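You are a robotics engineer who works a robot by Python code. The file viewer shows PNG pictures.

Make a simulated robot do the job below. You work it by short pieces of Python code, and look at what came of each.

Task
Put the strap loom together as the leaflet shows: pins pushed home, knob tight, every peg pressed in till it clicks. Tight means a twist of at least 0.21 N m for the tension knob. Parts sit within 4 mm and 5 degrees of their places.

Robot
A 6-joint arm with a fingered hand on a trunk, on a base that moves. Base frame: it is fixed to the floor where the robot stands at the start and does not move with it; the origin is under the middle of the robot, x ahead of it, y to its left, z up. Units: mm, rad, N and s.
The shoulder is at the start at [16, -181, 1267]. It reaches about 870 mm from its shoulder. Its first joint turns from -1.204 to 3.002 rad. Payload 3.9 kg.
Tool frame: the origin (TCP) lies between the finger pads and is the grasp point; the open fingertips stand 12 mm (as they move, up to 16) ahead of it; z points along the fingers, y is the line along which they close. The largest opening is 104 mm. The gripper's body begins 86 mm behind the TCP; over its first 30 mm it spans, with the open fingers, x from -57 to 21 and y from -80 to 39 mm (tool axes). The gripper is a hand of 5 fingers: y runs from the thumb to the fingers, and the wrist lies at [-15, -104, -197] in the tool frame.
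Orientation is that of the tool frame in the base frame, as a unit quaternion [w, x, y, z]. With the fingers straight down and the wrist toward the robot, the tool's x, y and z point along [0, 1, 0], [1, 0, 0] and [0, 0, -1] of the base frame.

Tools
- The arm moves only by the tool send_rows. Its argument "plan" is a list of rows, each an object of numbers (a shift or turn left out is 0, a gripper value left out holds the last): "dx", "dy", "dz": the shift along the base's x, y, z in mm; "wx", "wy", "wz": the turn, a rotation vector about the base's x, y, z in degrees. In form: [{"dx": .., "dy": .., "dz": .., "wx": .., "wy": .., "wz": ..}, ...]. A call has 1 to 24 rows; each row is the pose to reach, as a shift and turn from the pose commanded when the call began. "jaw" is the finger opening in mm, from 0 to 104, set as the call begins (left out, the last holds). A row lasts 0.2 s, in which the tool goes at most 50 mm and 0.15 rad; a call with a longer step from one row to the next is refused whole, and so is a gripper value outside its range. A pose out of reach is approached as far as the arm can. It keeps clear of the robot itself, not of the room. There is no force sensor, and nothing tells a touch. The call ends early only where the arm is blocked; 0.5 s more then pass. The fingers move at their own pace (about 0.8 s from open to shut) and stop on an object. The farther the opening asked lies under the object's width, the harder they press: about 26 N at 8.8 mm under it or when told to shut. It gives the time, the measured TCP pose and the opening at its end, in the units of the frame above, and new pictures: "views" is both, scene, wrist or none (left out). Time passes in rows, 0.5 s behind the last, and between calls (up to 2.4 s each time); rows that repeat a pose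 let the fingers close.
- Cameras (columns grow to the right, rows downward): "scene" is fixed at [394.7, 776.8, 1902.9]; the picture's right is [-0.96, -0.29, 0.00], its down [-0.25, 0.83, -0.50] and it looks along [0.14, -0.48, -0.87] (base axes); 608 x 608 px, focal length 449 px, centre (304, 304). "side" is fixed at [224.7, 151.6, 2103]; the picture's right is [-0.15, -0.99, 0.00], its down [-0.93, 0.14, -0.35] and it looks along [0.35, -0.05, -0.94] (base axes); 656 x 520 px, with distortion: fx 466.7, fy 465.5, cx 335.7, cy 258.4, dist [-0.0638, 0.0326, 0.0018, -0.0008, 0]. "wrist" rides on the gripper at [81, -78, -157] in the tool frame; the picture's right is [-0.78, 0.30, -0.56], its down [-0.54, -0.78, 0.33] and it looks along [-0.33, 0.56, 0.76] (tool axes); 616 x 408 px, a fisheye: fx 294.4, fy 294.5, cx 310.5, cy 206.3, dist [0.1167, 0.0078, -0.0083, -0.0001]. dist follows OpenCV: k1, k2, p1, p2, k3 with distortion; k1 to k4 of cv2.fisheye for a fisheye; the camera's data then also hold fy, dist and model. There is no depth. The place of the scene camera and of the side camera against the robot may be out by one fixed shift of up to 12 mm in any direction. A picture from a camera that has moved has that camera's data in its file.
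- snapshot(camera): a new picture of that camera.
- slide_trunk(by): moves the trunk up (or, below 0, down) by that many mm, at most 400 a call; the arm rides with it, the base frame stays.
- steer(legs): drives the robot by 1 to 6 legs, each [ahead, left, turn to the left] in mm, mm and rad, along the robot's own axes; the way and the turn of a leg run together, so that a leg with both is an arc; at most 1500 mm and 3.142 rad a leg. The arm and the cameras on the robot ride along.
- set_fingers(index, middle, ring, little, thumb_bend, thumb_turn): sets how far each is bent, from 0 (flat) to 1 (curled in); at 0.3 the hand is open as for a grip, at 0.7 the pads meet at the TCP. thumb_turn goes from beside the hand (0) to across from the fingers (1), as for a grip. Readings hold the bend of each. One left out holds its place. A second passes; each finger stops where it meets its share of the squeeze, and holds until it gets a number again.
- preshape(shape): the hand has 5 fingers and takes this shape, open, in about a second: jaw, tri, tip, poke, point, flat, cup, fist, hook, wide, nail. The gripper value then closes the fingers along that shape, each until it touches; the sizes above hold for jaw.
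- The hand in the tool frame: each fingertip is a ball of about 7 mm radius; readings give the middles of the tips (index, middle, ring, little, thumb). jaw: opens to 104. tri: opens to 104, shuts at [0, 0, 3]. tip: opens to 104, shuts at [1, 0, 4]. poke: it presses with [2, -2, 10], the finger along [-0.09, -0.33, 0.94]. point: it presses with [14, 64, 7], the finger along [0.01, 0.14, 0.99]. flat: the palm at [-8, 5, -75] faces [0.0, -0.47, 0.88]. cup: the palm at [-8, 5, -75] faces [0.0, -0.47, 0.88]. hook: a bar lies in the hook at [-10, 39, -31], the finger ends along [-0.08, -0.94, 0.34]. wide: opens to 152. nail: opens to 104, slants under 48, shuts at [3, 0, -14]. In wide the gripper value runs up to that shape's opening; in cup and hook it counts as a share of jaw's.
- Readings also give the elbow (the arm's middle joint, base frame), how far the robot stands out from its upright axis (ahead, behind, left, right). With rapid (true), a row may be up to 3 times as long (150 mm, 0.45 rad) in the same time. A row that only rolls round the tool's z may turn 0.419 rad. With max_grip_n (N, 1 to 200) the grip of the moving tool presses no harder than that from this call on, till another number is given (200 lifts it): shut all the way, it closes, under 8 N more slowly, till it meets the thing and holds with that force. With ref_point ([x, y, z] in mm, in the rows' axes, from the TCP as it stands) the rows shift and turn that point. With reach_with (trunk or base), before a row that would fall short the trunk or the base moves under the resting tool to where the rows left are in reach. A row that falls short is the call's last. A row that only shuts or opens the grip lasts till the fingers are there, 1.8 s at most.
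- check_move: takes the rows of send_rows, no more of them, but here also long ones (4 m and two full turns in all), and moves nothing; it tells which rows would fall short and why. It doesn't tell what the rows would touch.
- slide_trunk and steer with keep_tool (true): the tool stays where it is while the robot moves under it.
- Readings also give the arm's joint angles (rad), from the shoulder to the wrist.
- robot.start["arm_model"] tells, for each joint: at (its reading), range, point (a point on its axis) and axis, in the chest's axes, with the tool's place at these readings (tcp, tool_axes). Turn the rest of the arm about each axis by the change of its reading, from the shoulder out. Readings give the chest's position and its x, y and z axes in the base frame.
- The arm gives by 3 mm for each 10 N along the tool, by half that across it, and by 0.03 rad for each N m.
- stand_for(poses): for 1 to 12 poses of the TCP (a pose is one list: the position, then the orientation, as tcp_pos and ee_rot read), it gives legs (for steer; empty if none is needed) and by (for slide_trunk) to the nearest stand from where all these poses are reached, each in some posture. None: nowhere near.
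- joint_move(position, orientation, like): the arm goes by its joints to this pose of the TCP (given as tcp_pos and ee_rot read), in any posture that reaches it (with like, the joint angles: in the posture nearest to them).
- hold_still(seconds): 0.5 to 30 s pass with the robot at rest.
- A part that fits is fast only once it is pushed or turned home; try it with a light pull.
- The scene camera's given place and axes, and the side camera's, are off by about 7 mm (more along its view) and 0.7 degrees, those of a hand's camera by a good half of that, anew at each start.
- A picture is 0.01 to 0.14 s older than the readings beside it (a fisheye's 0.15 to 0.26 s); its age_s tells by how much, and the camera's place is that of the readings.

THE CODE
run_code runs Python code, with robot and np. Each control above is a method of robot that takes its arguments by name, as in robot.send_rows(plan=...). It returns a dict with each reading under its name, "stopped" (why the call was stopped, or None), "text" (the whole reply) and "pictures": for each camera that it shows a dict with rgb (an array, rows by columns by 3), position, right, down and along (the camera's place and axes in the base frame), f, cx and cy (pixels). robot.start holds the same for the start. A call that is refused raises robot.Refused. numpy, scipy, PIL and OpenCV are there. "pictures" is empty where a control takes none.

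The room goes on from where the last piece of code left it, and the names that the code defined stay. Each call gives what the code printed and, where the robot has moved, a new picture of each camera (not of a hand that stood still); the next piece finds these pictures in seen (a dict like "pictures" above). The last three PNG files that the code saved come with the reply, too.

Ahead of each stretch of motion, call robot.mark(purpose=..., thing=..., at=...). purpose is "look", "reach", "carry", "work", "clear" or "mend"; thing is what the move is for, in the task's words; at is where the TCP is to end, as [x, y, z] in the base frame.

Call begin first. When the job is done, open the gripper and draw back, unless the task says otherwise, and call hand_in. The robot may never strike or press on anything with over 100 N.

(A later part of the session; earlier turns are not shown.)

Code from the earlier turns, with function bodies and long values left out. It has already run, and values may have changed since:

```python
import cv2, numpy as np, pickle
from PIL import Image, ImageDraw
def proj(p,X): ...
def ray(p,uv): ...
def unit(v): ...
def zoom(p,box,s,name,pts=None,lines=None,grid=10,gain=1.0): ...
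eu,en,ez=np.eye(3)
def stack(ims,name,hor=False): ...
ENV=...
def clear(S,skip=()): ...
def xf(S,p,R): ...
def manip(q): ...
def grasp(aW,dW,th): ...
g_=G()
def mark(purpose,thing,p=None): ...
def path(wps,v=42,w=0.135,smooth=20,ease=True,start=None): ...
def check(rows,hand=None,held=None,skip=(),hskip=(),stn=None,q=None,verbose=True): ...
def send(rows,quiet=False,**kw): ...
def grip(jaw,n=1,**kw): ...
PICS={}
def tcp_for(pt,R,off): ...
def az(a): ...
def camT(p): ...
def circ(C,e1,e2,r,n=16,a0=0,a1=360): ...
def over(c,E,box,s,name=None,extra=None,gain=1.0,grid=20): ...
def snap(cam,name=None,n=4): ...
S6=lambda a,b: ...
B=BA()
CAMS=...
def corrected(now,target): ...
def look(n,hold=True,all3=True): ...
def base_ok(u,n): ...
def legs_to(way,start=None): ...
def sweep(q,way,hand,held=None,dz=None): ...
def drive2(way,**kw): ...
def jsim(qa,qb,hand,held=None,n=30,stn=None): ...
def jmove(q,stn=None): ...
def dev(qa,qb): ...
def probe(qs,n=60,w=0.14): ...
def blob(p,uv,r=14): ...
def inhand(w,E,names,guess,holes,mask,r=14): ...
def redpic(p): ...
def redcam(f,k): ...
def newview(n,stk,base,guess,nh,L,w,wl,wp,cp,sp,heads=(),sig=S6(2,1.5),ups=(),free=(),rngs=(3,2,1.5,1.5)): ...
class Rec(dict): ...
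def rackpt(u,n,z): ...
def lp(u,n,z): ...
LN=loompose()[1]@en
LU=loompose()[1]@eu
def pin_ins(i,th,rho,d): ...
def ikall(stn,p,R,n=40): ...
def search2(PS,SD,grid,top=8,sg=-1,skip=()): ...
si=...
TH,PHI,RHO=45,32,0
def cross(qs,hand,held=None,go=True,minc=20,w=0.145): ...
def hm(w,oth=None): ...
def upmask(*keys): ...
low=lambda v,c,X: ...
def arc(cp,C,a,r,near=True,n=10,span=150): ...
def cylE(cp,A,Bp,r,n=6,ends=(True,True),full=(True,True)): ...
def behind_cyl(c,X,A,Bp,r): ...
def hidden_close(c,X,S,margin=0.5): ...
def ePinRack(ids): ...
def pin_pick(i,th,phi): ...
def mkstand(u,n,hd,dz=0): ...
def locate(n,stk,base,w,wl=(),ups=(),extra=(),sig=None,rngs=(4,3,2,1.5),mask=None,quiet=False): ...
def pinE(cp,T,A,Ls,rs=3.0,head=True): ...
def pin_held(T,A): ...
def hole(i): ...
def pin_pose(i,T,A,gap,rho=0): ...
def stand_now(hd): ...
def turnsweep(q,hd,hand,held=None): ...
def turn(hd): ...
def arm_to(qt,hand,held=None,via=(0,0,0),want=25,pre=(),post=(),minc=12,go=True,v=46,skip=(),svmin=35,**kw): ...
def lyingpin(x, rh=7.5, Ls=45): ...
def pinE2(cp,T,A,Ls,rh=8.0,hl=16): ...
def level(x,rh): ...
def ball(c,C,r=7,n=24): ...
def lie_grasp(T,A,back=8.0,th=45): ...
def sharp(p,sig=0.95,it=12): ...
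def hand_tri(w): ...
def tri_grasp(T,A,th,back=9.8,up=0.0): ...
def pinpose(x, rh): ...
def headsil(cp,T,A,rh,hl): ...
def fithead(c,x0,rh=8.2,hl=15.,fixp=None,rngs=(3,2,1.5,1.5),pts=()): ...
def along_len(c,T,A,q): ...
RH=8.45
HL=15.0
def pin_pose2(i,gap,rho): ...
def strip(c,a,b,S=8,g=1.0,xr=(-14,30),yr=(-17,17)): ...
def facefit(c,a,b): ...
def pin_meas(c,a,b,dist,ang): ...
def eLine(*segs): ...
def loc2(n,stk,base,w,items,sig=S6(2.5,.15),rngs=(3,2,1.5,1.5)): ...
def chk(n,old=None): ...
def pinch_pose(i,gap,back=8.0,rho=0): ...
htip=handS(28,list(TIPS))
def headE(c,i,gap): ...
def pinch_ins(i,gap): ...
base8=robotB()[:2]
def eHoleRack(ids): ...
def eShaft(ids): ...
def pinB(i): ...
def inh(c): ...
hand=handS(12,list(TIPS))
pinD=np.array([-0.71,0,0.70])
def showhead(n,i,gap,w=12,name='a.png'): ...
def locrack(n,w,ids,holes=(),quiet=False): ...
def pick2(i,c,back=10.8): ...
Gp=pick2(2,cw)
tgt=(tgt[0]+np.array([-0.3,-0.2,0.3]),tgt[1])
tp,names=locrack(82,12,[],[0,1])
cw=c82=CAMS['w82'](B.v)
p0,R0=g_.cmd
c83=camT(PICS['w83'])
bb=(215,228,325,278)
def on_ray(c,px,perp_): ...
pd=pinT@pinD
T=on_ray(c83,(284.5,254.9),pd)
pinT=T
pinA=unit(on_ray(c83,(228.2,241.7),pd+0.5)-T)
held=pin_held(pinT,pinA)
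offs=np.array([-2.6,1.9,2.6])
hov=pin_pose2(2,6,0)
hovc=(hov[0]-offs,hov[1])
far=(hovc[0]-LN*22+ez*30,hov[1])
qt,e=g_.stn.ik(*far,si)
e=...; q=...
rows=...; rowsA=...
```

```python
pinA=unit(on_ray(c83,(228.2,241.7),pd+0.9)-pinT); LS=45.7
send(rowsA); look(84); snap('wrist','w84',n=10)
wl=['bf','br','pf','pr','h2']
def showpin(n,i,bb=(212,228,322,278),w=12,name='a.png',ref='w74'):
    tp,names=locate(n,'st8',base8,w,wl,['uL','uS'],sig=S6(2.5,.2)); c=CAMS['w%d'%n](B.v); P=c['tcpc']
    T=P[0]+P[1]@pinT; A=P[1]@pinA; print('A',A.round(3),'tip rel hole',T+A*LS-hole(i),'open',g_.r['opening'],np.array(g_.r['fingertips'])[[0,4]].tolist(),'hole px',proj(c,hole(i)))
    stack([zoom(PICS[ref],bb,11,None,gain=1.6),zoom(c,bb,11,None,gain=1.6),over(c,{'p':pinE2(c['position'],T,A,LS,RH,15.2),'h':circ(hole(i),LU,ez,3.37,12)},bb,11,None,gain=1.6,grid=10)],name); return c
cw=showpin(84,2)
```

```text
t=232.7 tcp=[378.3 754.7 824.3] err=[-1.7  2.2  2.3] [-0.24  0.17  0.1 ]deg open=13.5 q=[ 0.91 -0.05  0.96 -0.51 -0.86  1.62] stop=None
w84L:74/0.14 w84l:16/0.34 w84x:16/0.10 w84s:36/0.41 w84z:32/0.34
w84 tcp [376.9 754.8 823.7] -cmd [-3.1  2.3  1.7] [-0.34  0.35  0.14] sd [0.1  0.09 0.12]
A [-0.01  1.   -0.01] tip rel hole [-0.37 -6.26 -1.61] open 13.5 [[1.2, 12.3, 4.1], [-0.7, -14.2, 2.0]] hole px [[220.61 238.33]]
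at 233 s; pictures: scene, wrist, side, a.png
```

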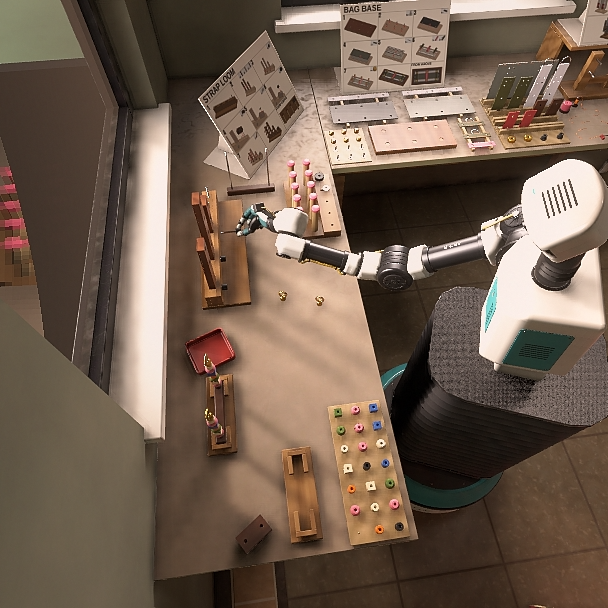

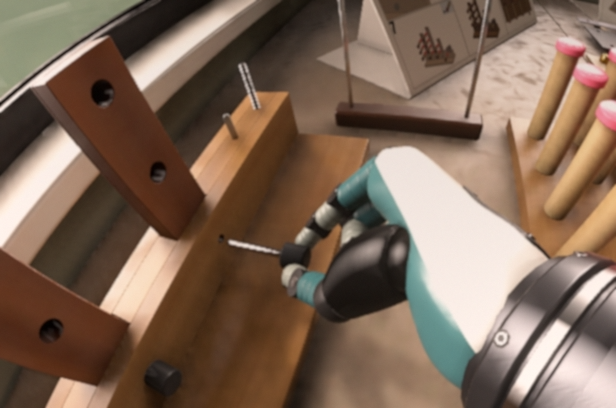

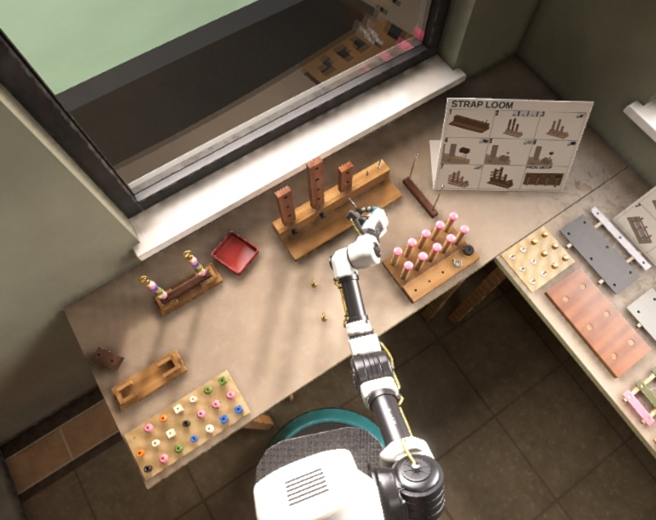

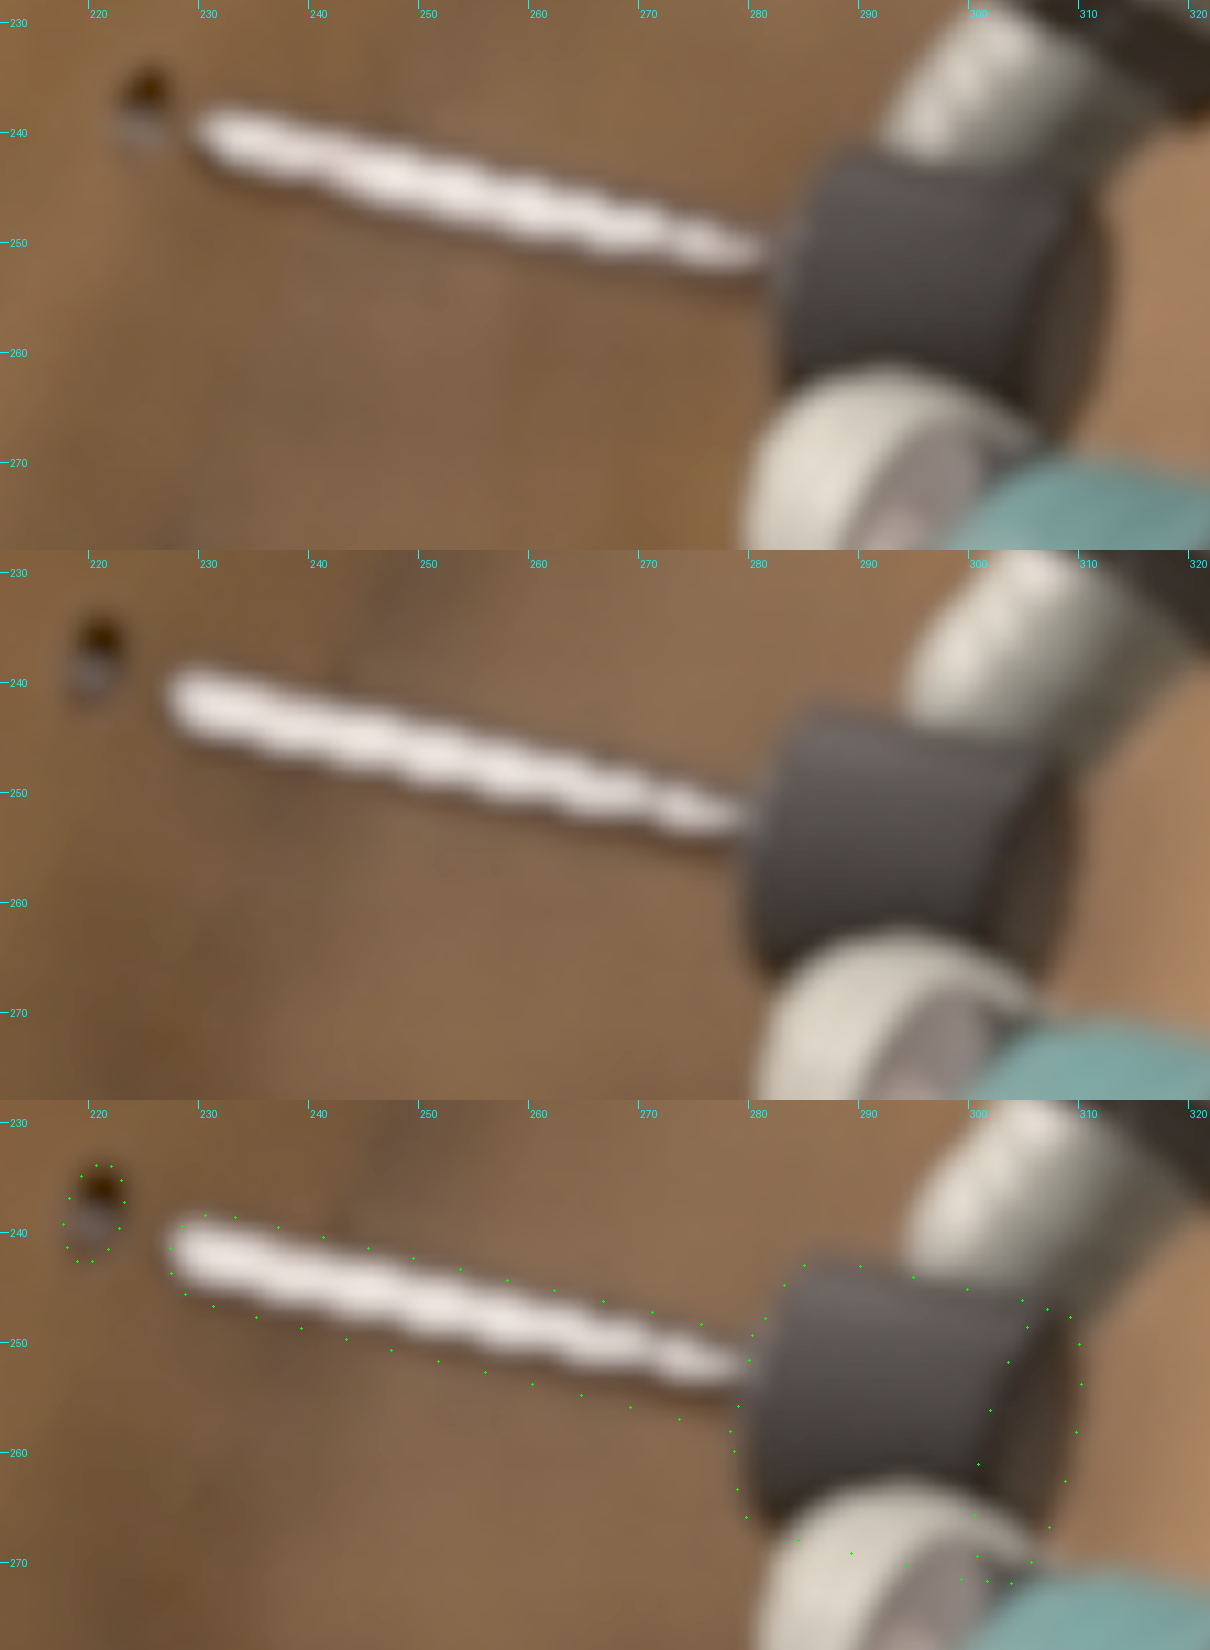

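```python
p0,R0=g_.cmd; c_=np.array([0.1,0,1.5]); mark('work','pin',p0+LN*52)
send([(p0+c_+LN*2.2,R0),(p0+c_+LN*4.3,R0)]); look(85,all3=False); snap('wrist','w85',n=10); cw=showpin(85,2,ref='w75')
```

```text
t=233.8 tcp=[379.9 758.2 826.1] err=[-0.1  1.4  2.6] [-0.23  0.22 -0.  ]deg open=13.5 q=[ 0.93 -0.05  0.93 -0.52 -0.85  1.63] stop=None
w85L:70/0.12 w85l:17/0.22 w85x:16/0.12 w85s:37/0.37 w85z:32/0.44
w85 tcp [377.6 757.9 825.1] -cmd [-2.4  1.1  1.6] [-0.34  0.29  0.11] sd [0.09 0.1  0.11]
A [-0.01  1.   -0.01] tip rel hole [ 0.4  -3.14 -0.26] open 13.5 [[1.2, 12.3, 4.1], [-0.7, -14.2, 2.0]] hole px [[224.29 241.05]]
at 234 s; pictures: scene, wrist, side, a.png
```

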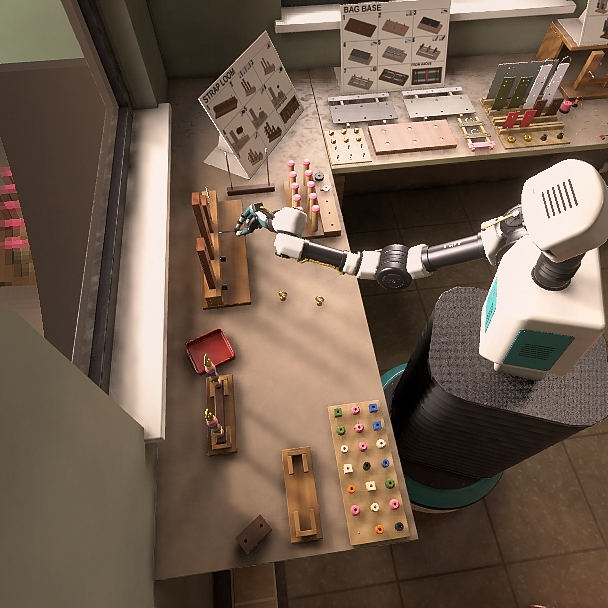

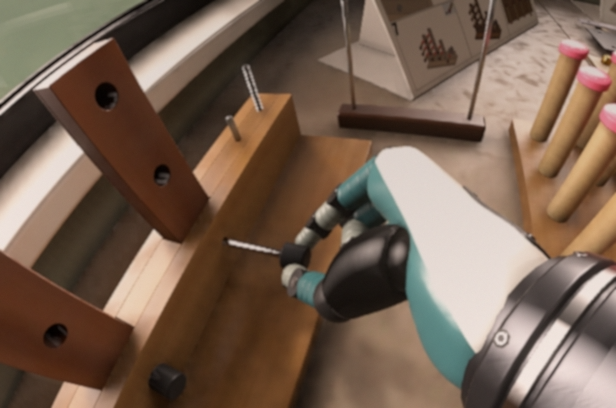

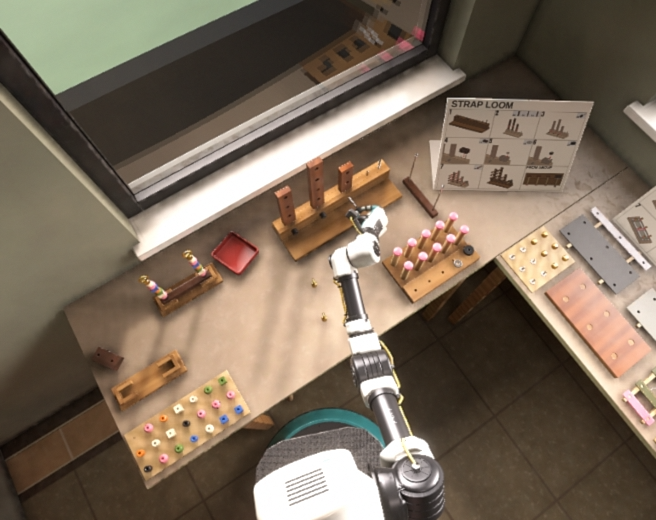

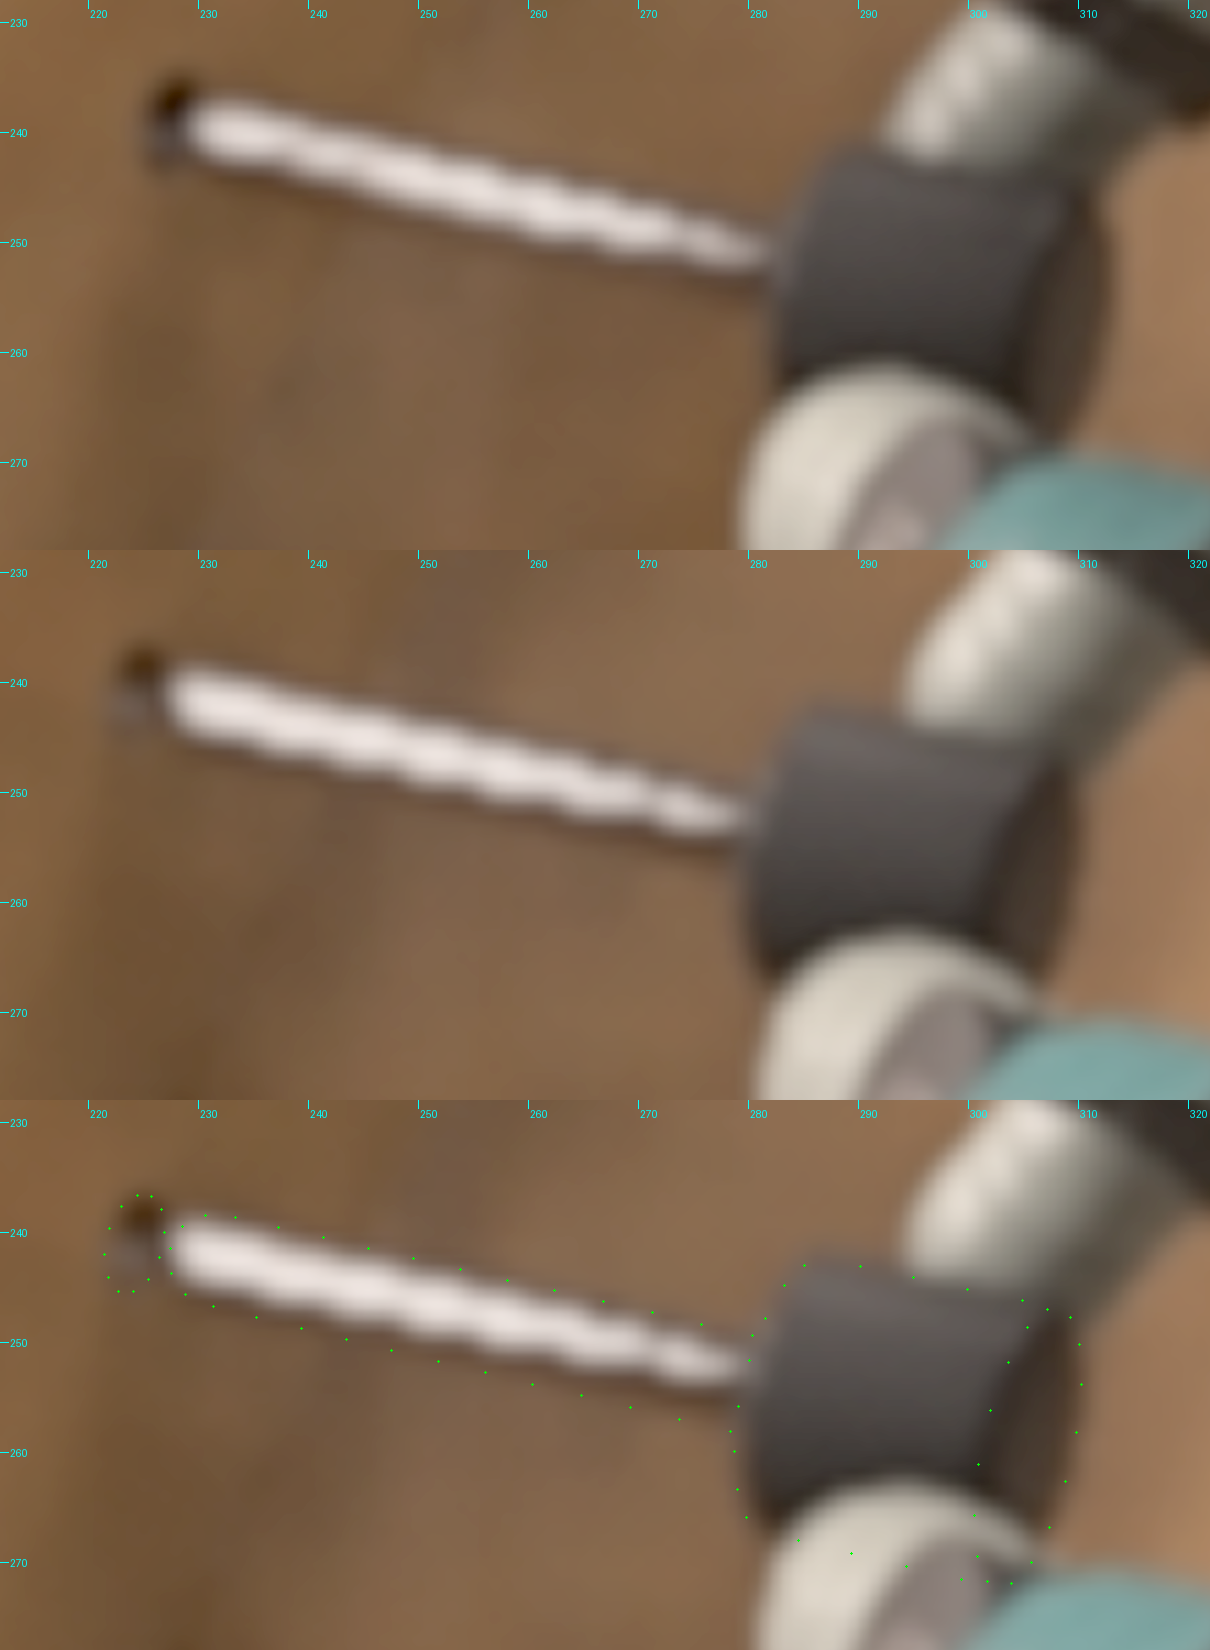

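```python
p0,R0=g_.cmd; c_=np.array([-0.3,0,0.1])
send([(p0+c_+LN*3,R0),(p0+c_+LN*5.8,R0)]); look(86,all3=False); snap('wrist','w86',n=10); cw=showpin(86,2,ref='w85')
```

```text
t=235.0 tcp=[378.5 764.4 823.5] err=[-1.2  1.8 -0.1] [-0.23  0.22 -0.  ]deg open=13.5 q=[ 0.95 -0.05  0.89 -0.53 -0.83  1.65] stop=None
w86L:66/0.10 w86l:17/0.40 w86x:16/0.17 w86s:37/0.25 w86z:31/0.31
w86 tcp [376.5 763.9 824.4] -cmd [-3.2  1.3  0.8] [-0.38  0.25  0.06] sd [0.09 0.1  0.1 ]
A [-0.01  1.   -0.01] tip rel hole [-0.72  2.9  -0.97] open 13.5 [[1.2, 12.3, 4.1], [0.2, -13.6, 2.2]] hole px [[231.37 241.01]]
at 236 s; pictures: scene, wrist, side, a.png
```

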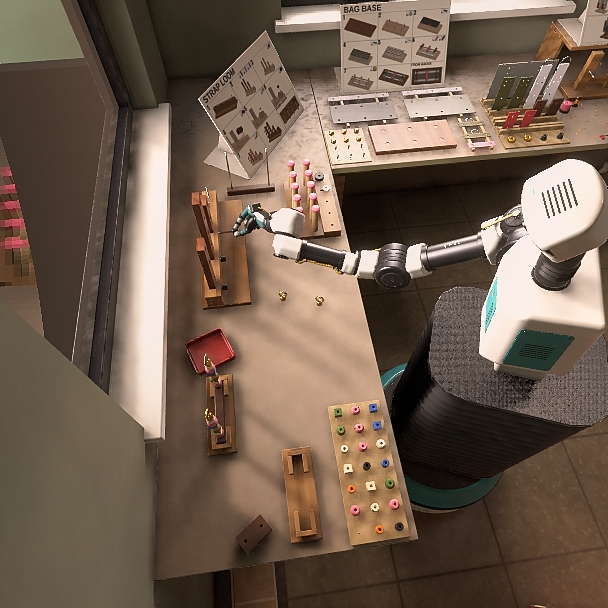

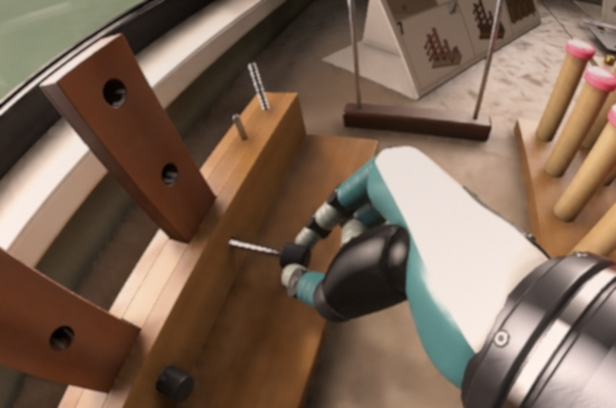

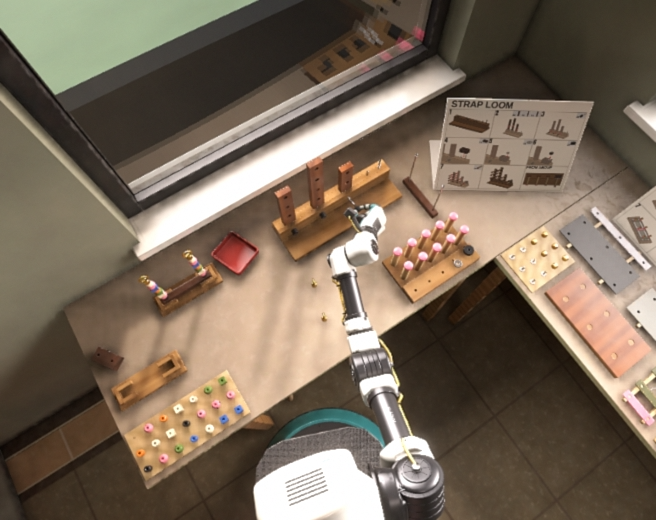

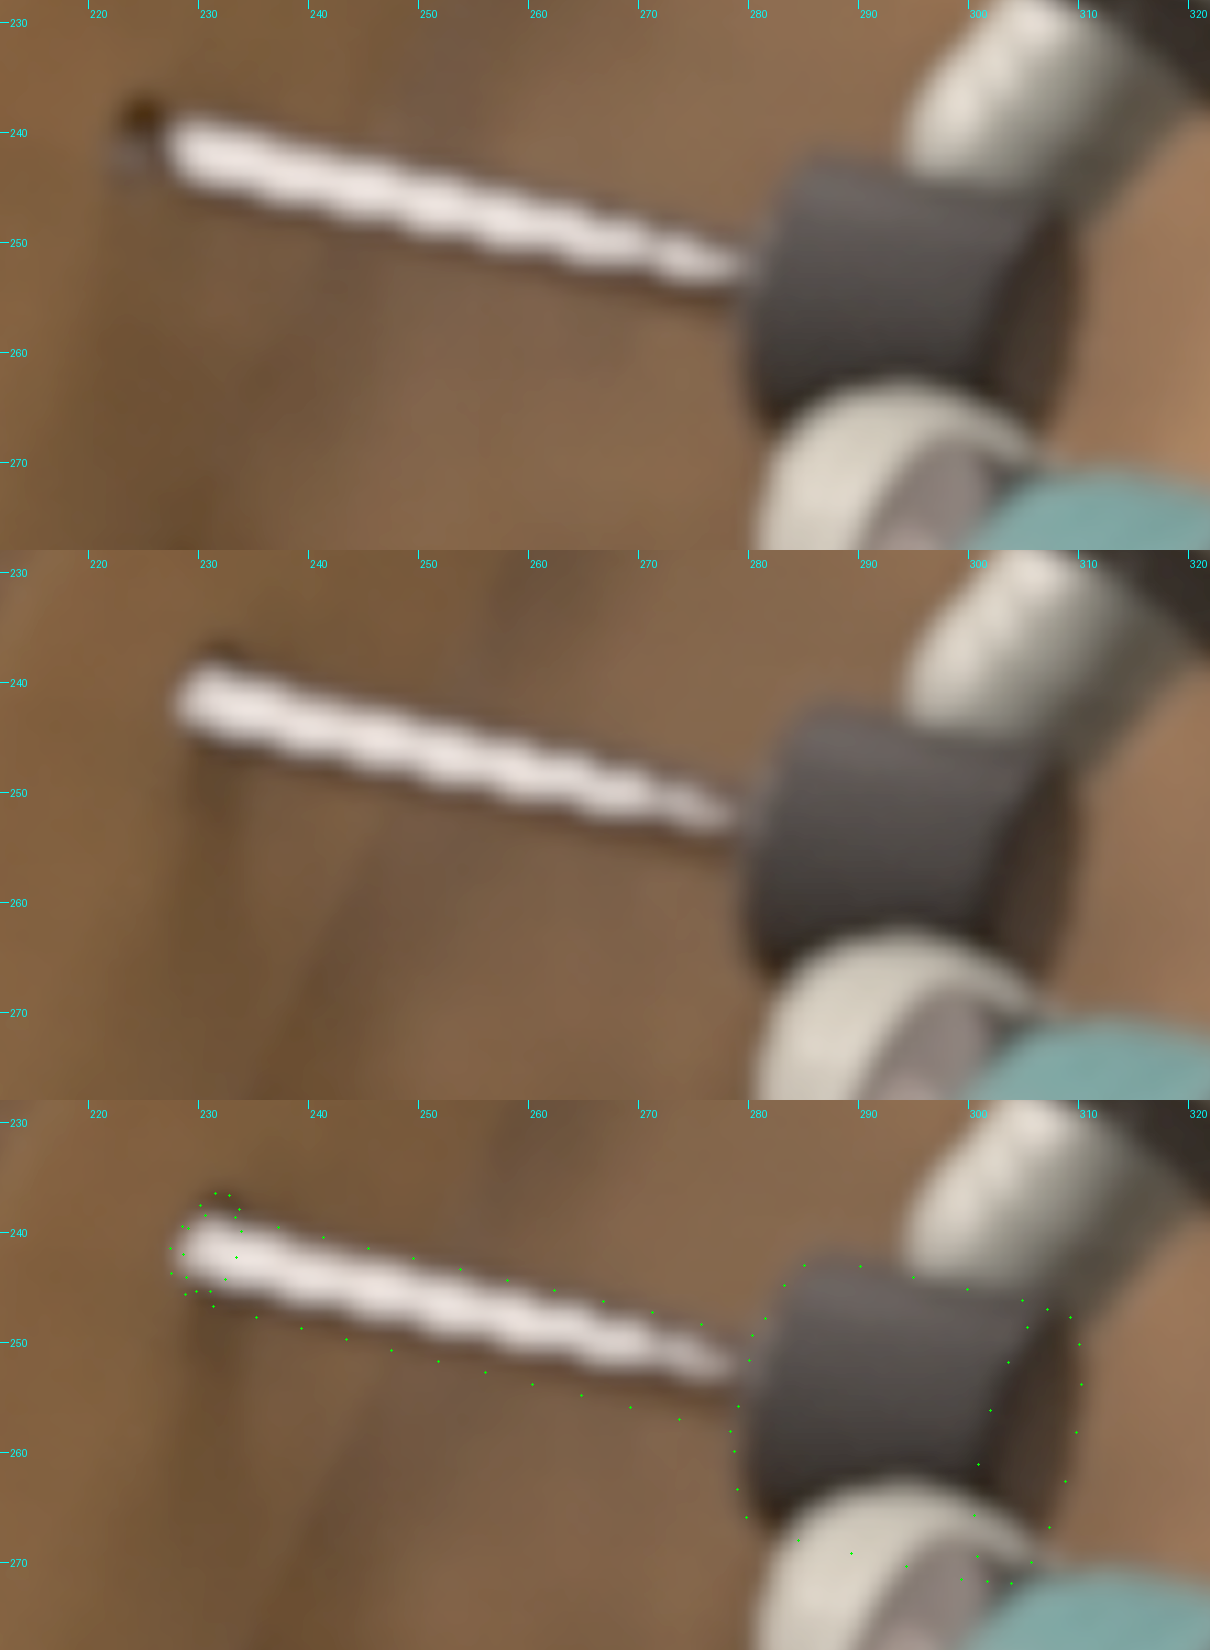

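```python
import inspect
P0=(g_.cmd[0].copy(),g_.cmd[1].copy()); c_=np.array([0.7,0,0.9])
rowsA=[(P0[0]+LN*d+c_*min(1,d/7.),P0[1]) for d in (3,7,10,13,18)]
rowsB=[(P0[0]+LN*d+c_,P0[1]) for d in (25,33,39,43,46)]
r=check(rowsA+rowsB,hand_tri(14) if False else hand,None,skip=('beam','plate'))
print(r['sv'].round(0))
mark('work','pin',rowsB[-1][0])
send(rowsA)
print(g_.r['opening'],g_.r['fingertips'])
```

```text
rows=10 ikerr=0.0 marg=0.35 sv=-66..-31 dq=0.09 arm=(52.7, 'pgh10', 0) hand=(10.6, 'upS', 91, 9) held=(1000000000.0,) qend=[ 1.19 -0.06  0.38 -0.71 -0.61  1.9 ]
[-66. -64. -63. -61. -59. -54. -47. -41. -36. -31.]
t=236.9 tcp=[379.7 782.2 825.7] err=[-0.5  1.6  1.2] [-0.23  0.22 -0.  ]deg open=13.4 q=[ 1.02 -0.06  0.74 -0.57 -0.77  1.71] stop=None
13.4 [[1.2, 12.3, 4.1], [-7.8, -2.0, -58.6], [-25.0, -4.3, -65.2], [-36.4, -5.0, -69.4], [0.2, -13.6, 2.2]]
at 237 s; pictures: scene, wrist, side
```

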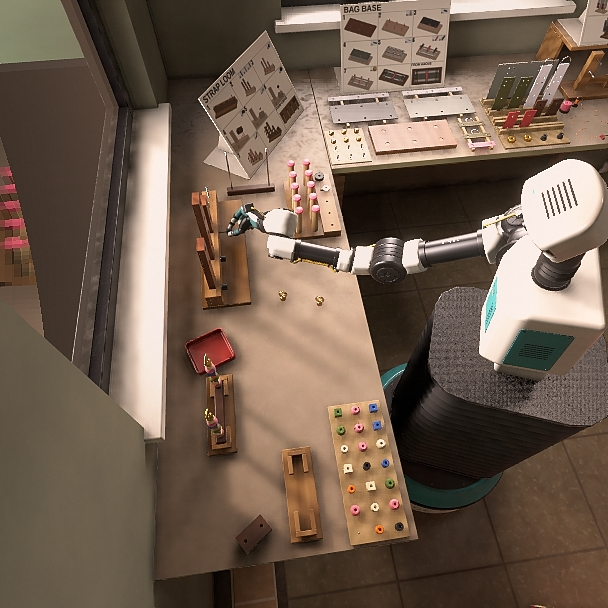

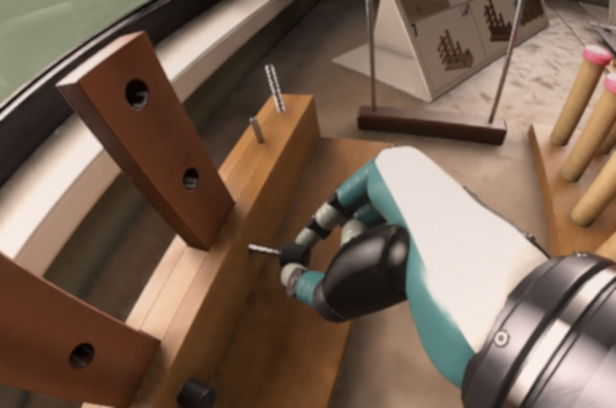

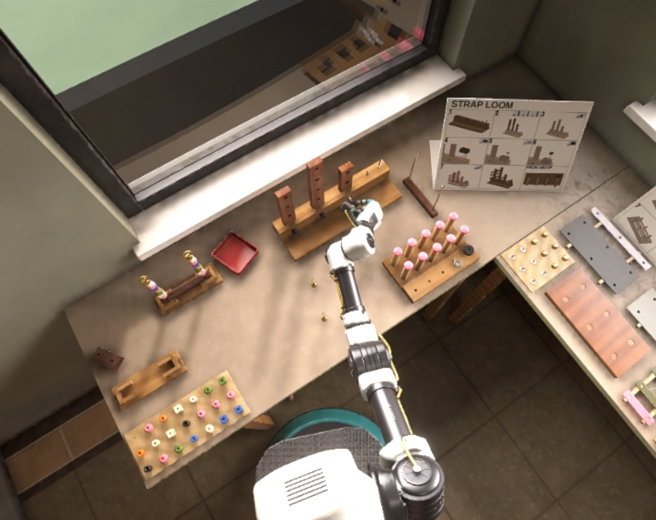

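```python
send(rowsB)
print(g_.r['opening'],g_.r['fingertips'])
w=look(87)
c=showhead(87,2,0,w=14)
```

```text
t=238.2 tcp=[378.9 808.8 824.9] err=[-1.   0.2  0.4] [-0.45  0.21  0.12]deg open=13.5 q=[ 1.18 -0.06  0.4  -0.7  -0.64  1.88] stop=None
13.5 [[1.2, 12.3, 4.1], [-7.8, -2.0, -58.6], [-25.0, -4.3, -65.2], [-36.4, -5.0, -69.4], [0.7, -13.5, 1.9]]
w87L:56/0.13 w87m:0/-1.00 w87y:0/-1.00 w87l:11/0.19 w87x:19/0.13 w87s:35/0.42 w87z:32/0.54
w87 tcp [377.5 807.6 824.6] -cmd [-2.4 -1.   0.1] [-0.82  0.26 -0.07] sd [0.07 0.08 0.07]
13.5 [[1.2, 12.3, 4.1], [0.7, -13.5, 1.9]]
at 239 s; pictures: scene, wrist, side, a.png
```

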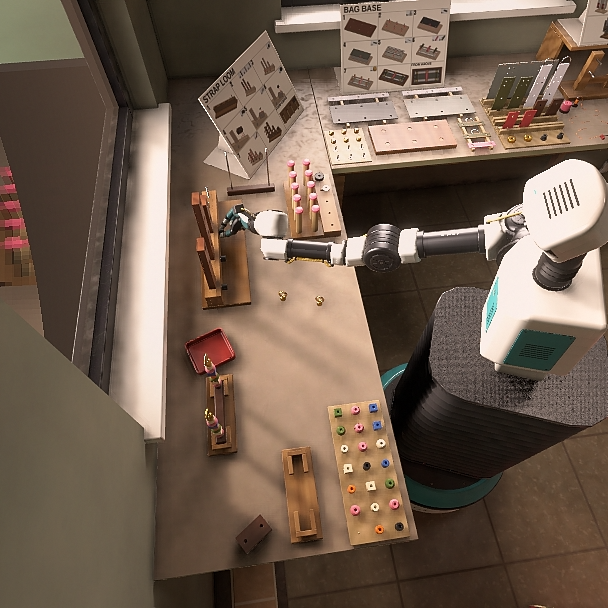

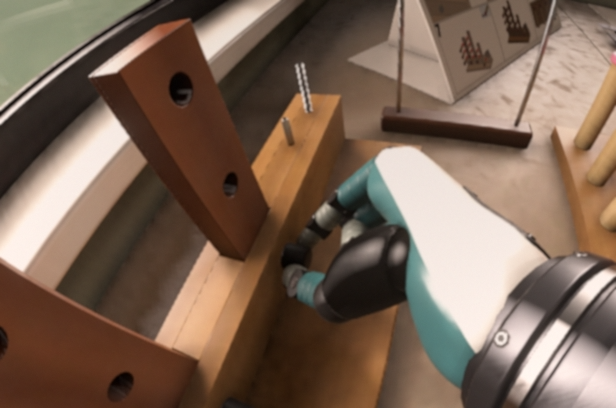

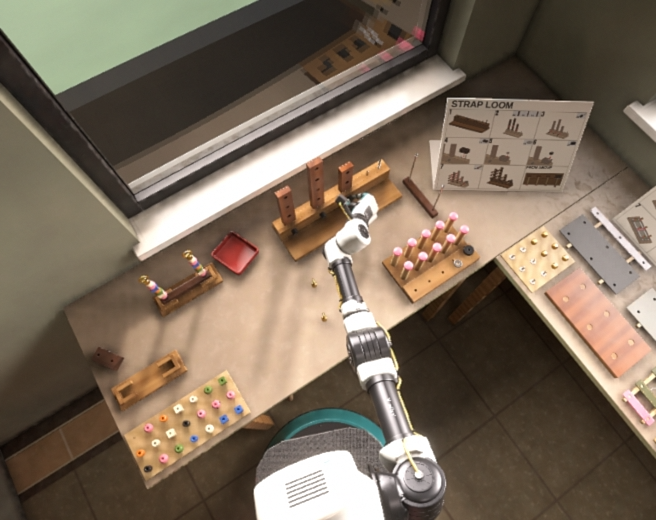

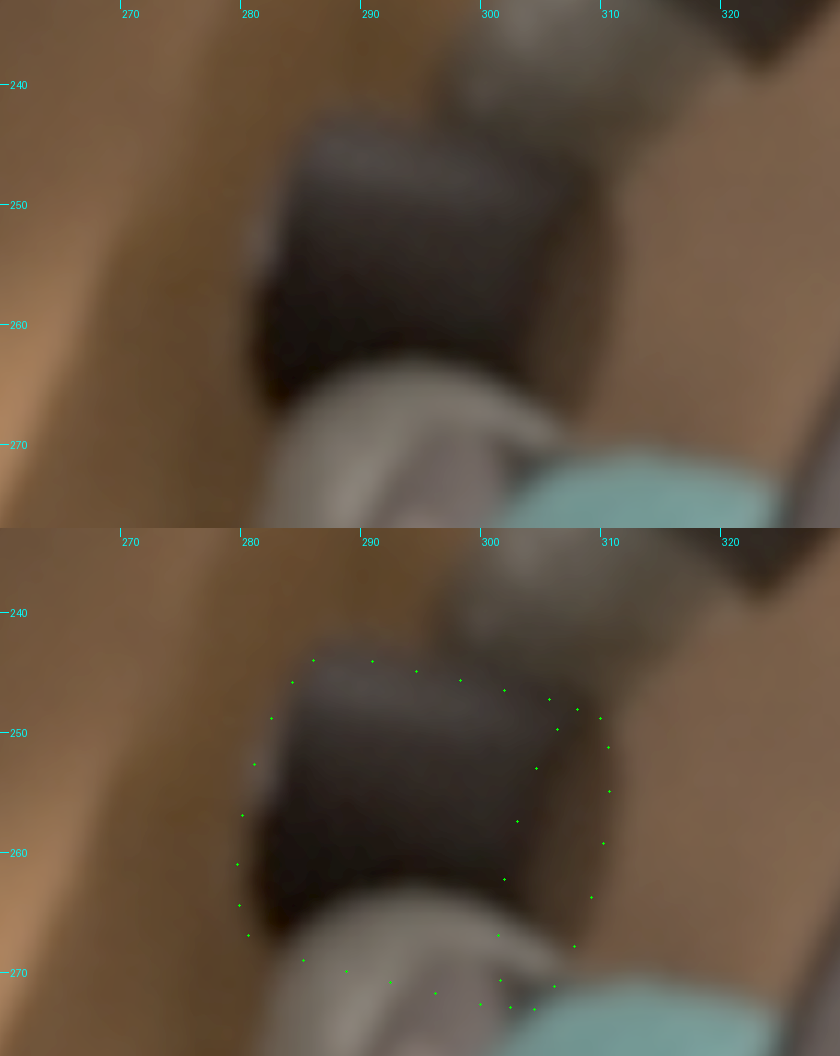

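```python
print([k for k in PICS if k.startswith('w')][-30:]); print([k for k in CAMS if k.startswith('w')][-25:])
for k in ['w66','w67','w68','w69','w77','w78','w79','w87']:
    if k in CAMS:
        c=CAMS[k](B.v); print(k,c['tcpc'][0].round(1),c['position'].round(1),PICS[k]['tips'][[0,4]].tolist())
```

```text
['w58', 'w59', 'w60', 'w61', 'w62', 'w63', 'w64', 'w65', 'w66', 'w67', 'w68', 'w69', 'w70', 'w71', 'w72', 'w73', 'w74', 'w75', 'w76', 'w77', 'w78', 'w79', 'w80', 'w81', 'w82', 'w83', 'w84', 'w85', 'w86', 'w87']
['w61', 'w62', 'w63', 'w64', 'w65', 'w66', 'w67', 'w68', 'w69', 'w70', 'w71', 'w72', 'w74', 'w75', 'w76', 'w77', 'w78', 'w79', 'w80', 'w81', 'w82', 'w84', 'w85', 'w86', 'w87']
w66 [176.1 805.9 825.8] [ 98.6 750.2 993.8] [[1.5, 11.3, 3.6], [-1.3, -14.0, 2.8]]
w67 [175.9 801.  825.2] [ 98.7 744.5 993. ] [[0.9, 12.0, 4.4], [0.8, -15.9, 3.2]]
w68 [175.4 805.  825.4] [ 98.3 748.3 993.3] [[0.2, 19.1, 4.1], [0.4, -18.9, 2.8]]
w69 [175.3 801.  825.3] [ 98.1 744.6 993.2] [[1.1, 13.9, 4.2], [0.0, -15.9, 3.0]]
w77 [275.7 807.  822.8] [200.  746.3 989.9] [[0.6, 10.1, 3.6], [2.5, -14.2, 2.7]]
w78 [274.5 807.6 825.2] [199.  746.  992.1] [[0.1, 21.1, 4.3], [0.4, -22.4, 2.8]]
w79 [280.2 791.  821.3] [202.3 735.  989. ] [[7.3, 2.1, 4.0], [1.9, -6.2, 3.1]]
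w87 [377.5 807.6 824.6] [300.9 748.9 992. ] [[1.2, 12.3, 4.1], [0.7, -13.5, 1.9]]
at 239 s; pictures: none, as the robot has not moved
```

```python
ims=[]
for k,i in (('w66',0),('w68',0),('w77',1),('w78',1),('w87',2)):
    c=CAMS[k](B.v); u=proj(c,hole(i))[0]; bb=(u[0]-20,u[1]-20,u[0]+35,u[1]+20); print(k,u.round(1))
    ims.append(over(c,headE(c,i,0),bb,8,None,gain=1.8,grid=10))
stack([Image.fromarray(np.hstack([np.array(i)[:320,:440] for i in ims[:2]])),Image.fromarray(np.hstack([np.array(i)[:320,:440] for i in ims[2:4]])),ims[4]],'a.png')
```

```text
w66 [286.6 255.2]
w68 [285.6 253.8]
w77 [286.3 252.1]
w78 [288.7 252.5]
w87 [285.3 255.9]
at 239 s; pictures: a.png
```

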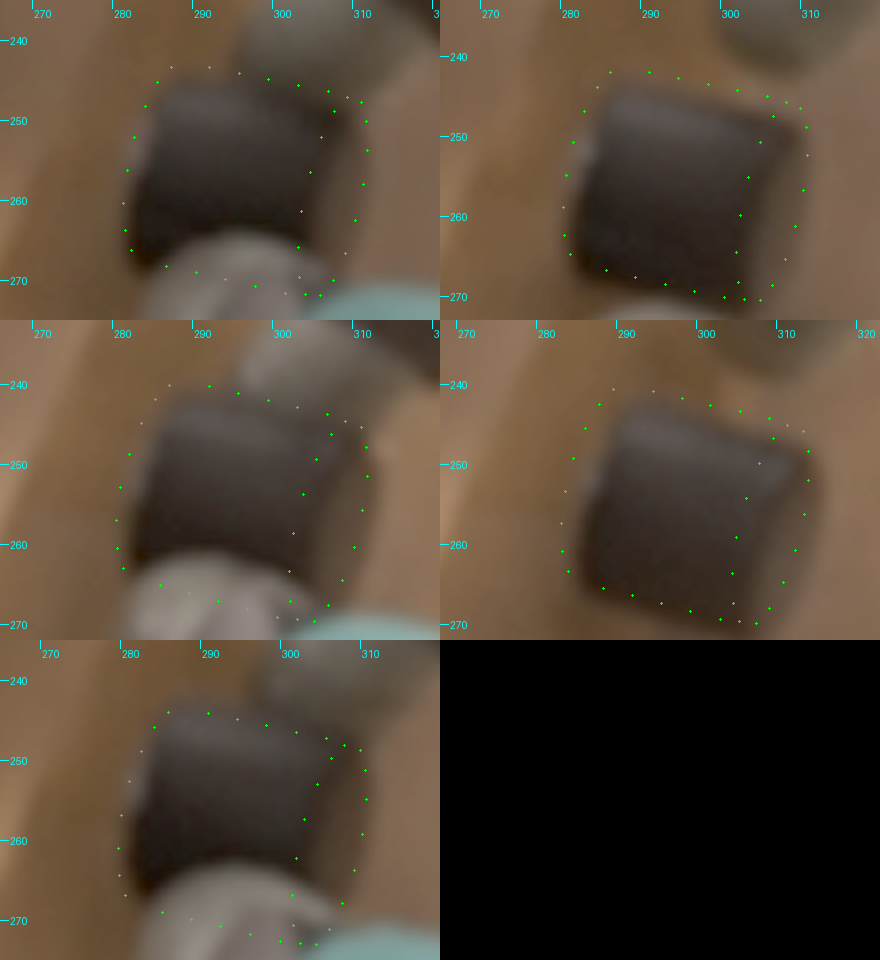

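```python
print('LS',LS,'RH',RH,'HL',HL)
rows=[(P0[0]+LN*d+c_,P0[1]) for d in (49,)]
r=check(rows,hand,None,skip=('beam','plate'))
send(rows)
w=look(88)
c=showhead(88,2,0,w=14)
```

```text
LS 45.7 RH 8.45 HL 15.0
rows=1 ikerr=0.0 marg=0.23 sv=-20..-20 dq=0.12 arm=(66.2, 'ring1', 0) hand=(7.6, 'upS', 91, 0) held=(1000000000.0,) qend=[ 1.24 -0.05  0.27 -0.77 -0.57  1.97]
t=239.2 tcp=[379.3 809.4 824.2] err=[-0.5 -2.2 -0.3] [-0.6   0.23 -0.14]deg open=13.9 q=[ 1.22 -0.06  0.32 -0.73 -0.61  1.92] stop=None
w88L:56/0.24 w88m:0/-1.00 w88y:0/-1.00 w88l:13/0.25 w88x:7/0.68 w88s:38/0.22 w88z:32/0.73
w88 tcp [377.2 809.2 825.1] -cmd [-2.7 -2.4  0.6] [-0.39  0.22 -0.22] sd [0.09 0.08 0.08]
14.0 [[0.7, 11.4, 3.7], [0.4, -15.3, 2.0]]
at 240 s; pictures: scene, wrist, side, a.png
```

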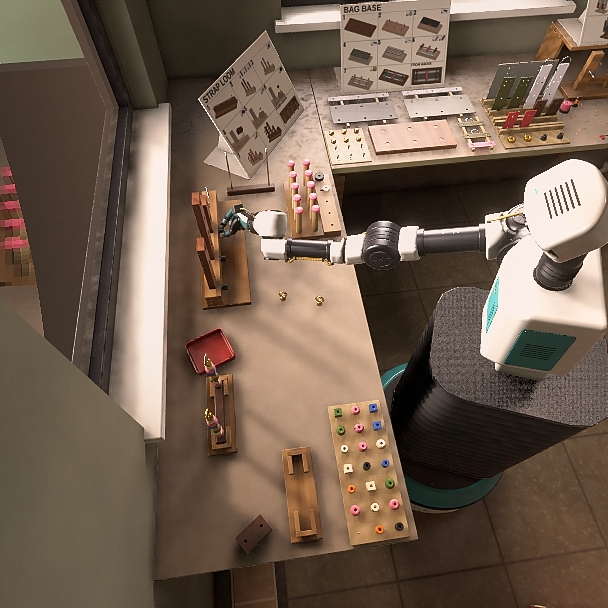

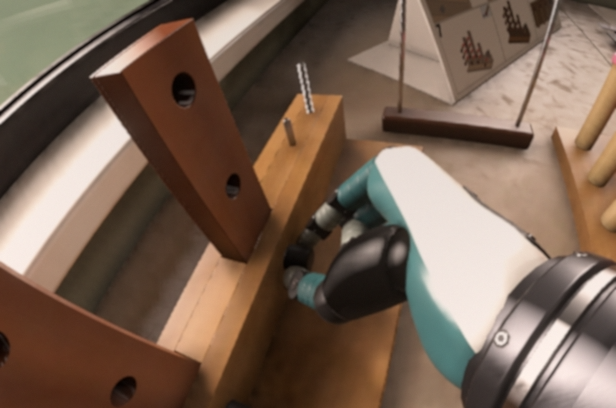

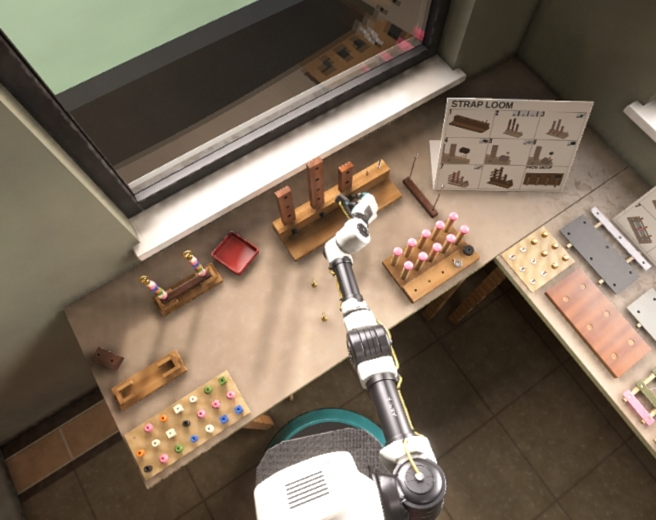

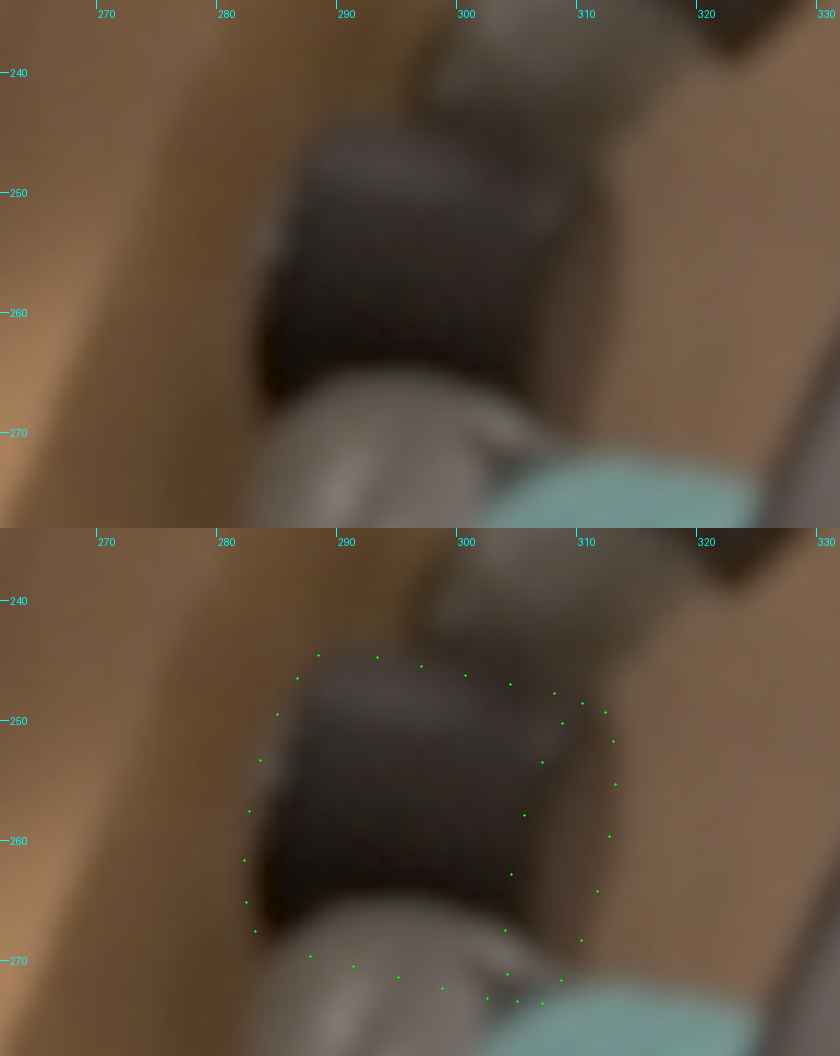

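```python
names='arm_to jplan jpath jsim jmove cross turn stand_now turnsweep trunk robotB ikneg ikb ikall search search2 score hand_tri htip tcp_for az wcam hm OR upmask eL eLine eHeld eH locrack fitpose inhand blob sharp view strip rackpt lp loompose headE pinch_pose'.split()
out=''
for n in names:
    try: s=inspect.getsource(globals()[n])
    except Exception as e:
        f=globals().get(n); s='#? %s%s\n'%(n,inspect.signature(f) if f else ' missing')
    out+=s
print(len(out)); print(out[:7500])
```

```text
Traceback (most recent call last):
  File "code192", line 6, in <module>
    f=globals().get(n); s='#? %s%s\n'%(n,inspect.signature(f) if f else ' missing')
                                                                 ^
ValueError: The truth value of an array with more than one element is ambiguous. Use a.any() or a.all()
at 240 s; pictures: none, as the robot has not moved
```

```python
print(out[7500:15000])
```

```text
at 240 s; pictures: none, as the robot has not moved
```

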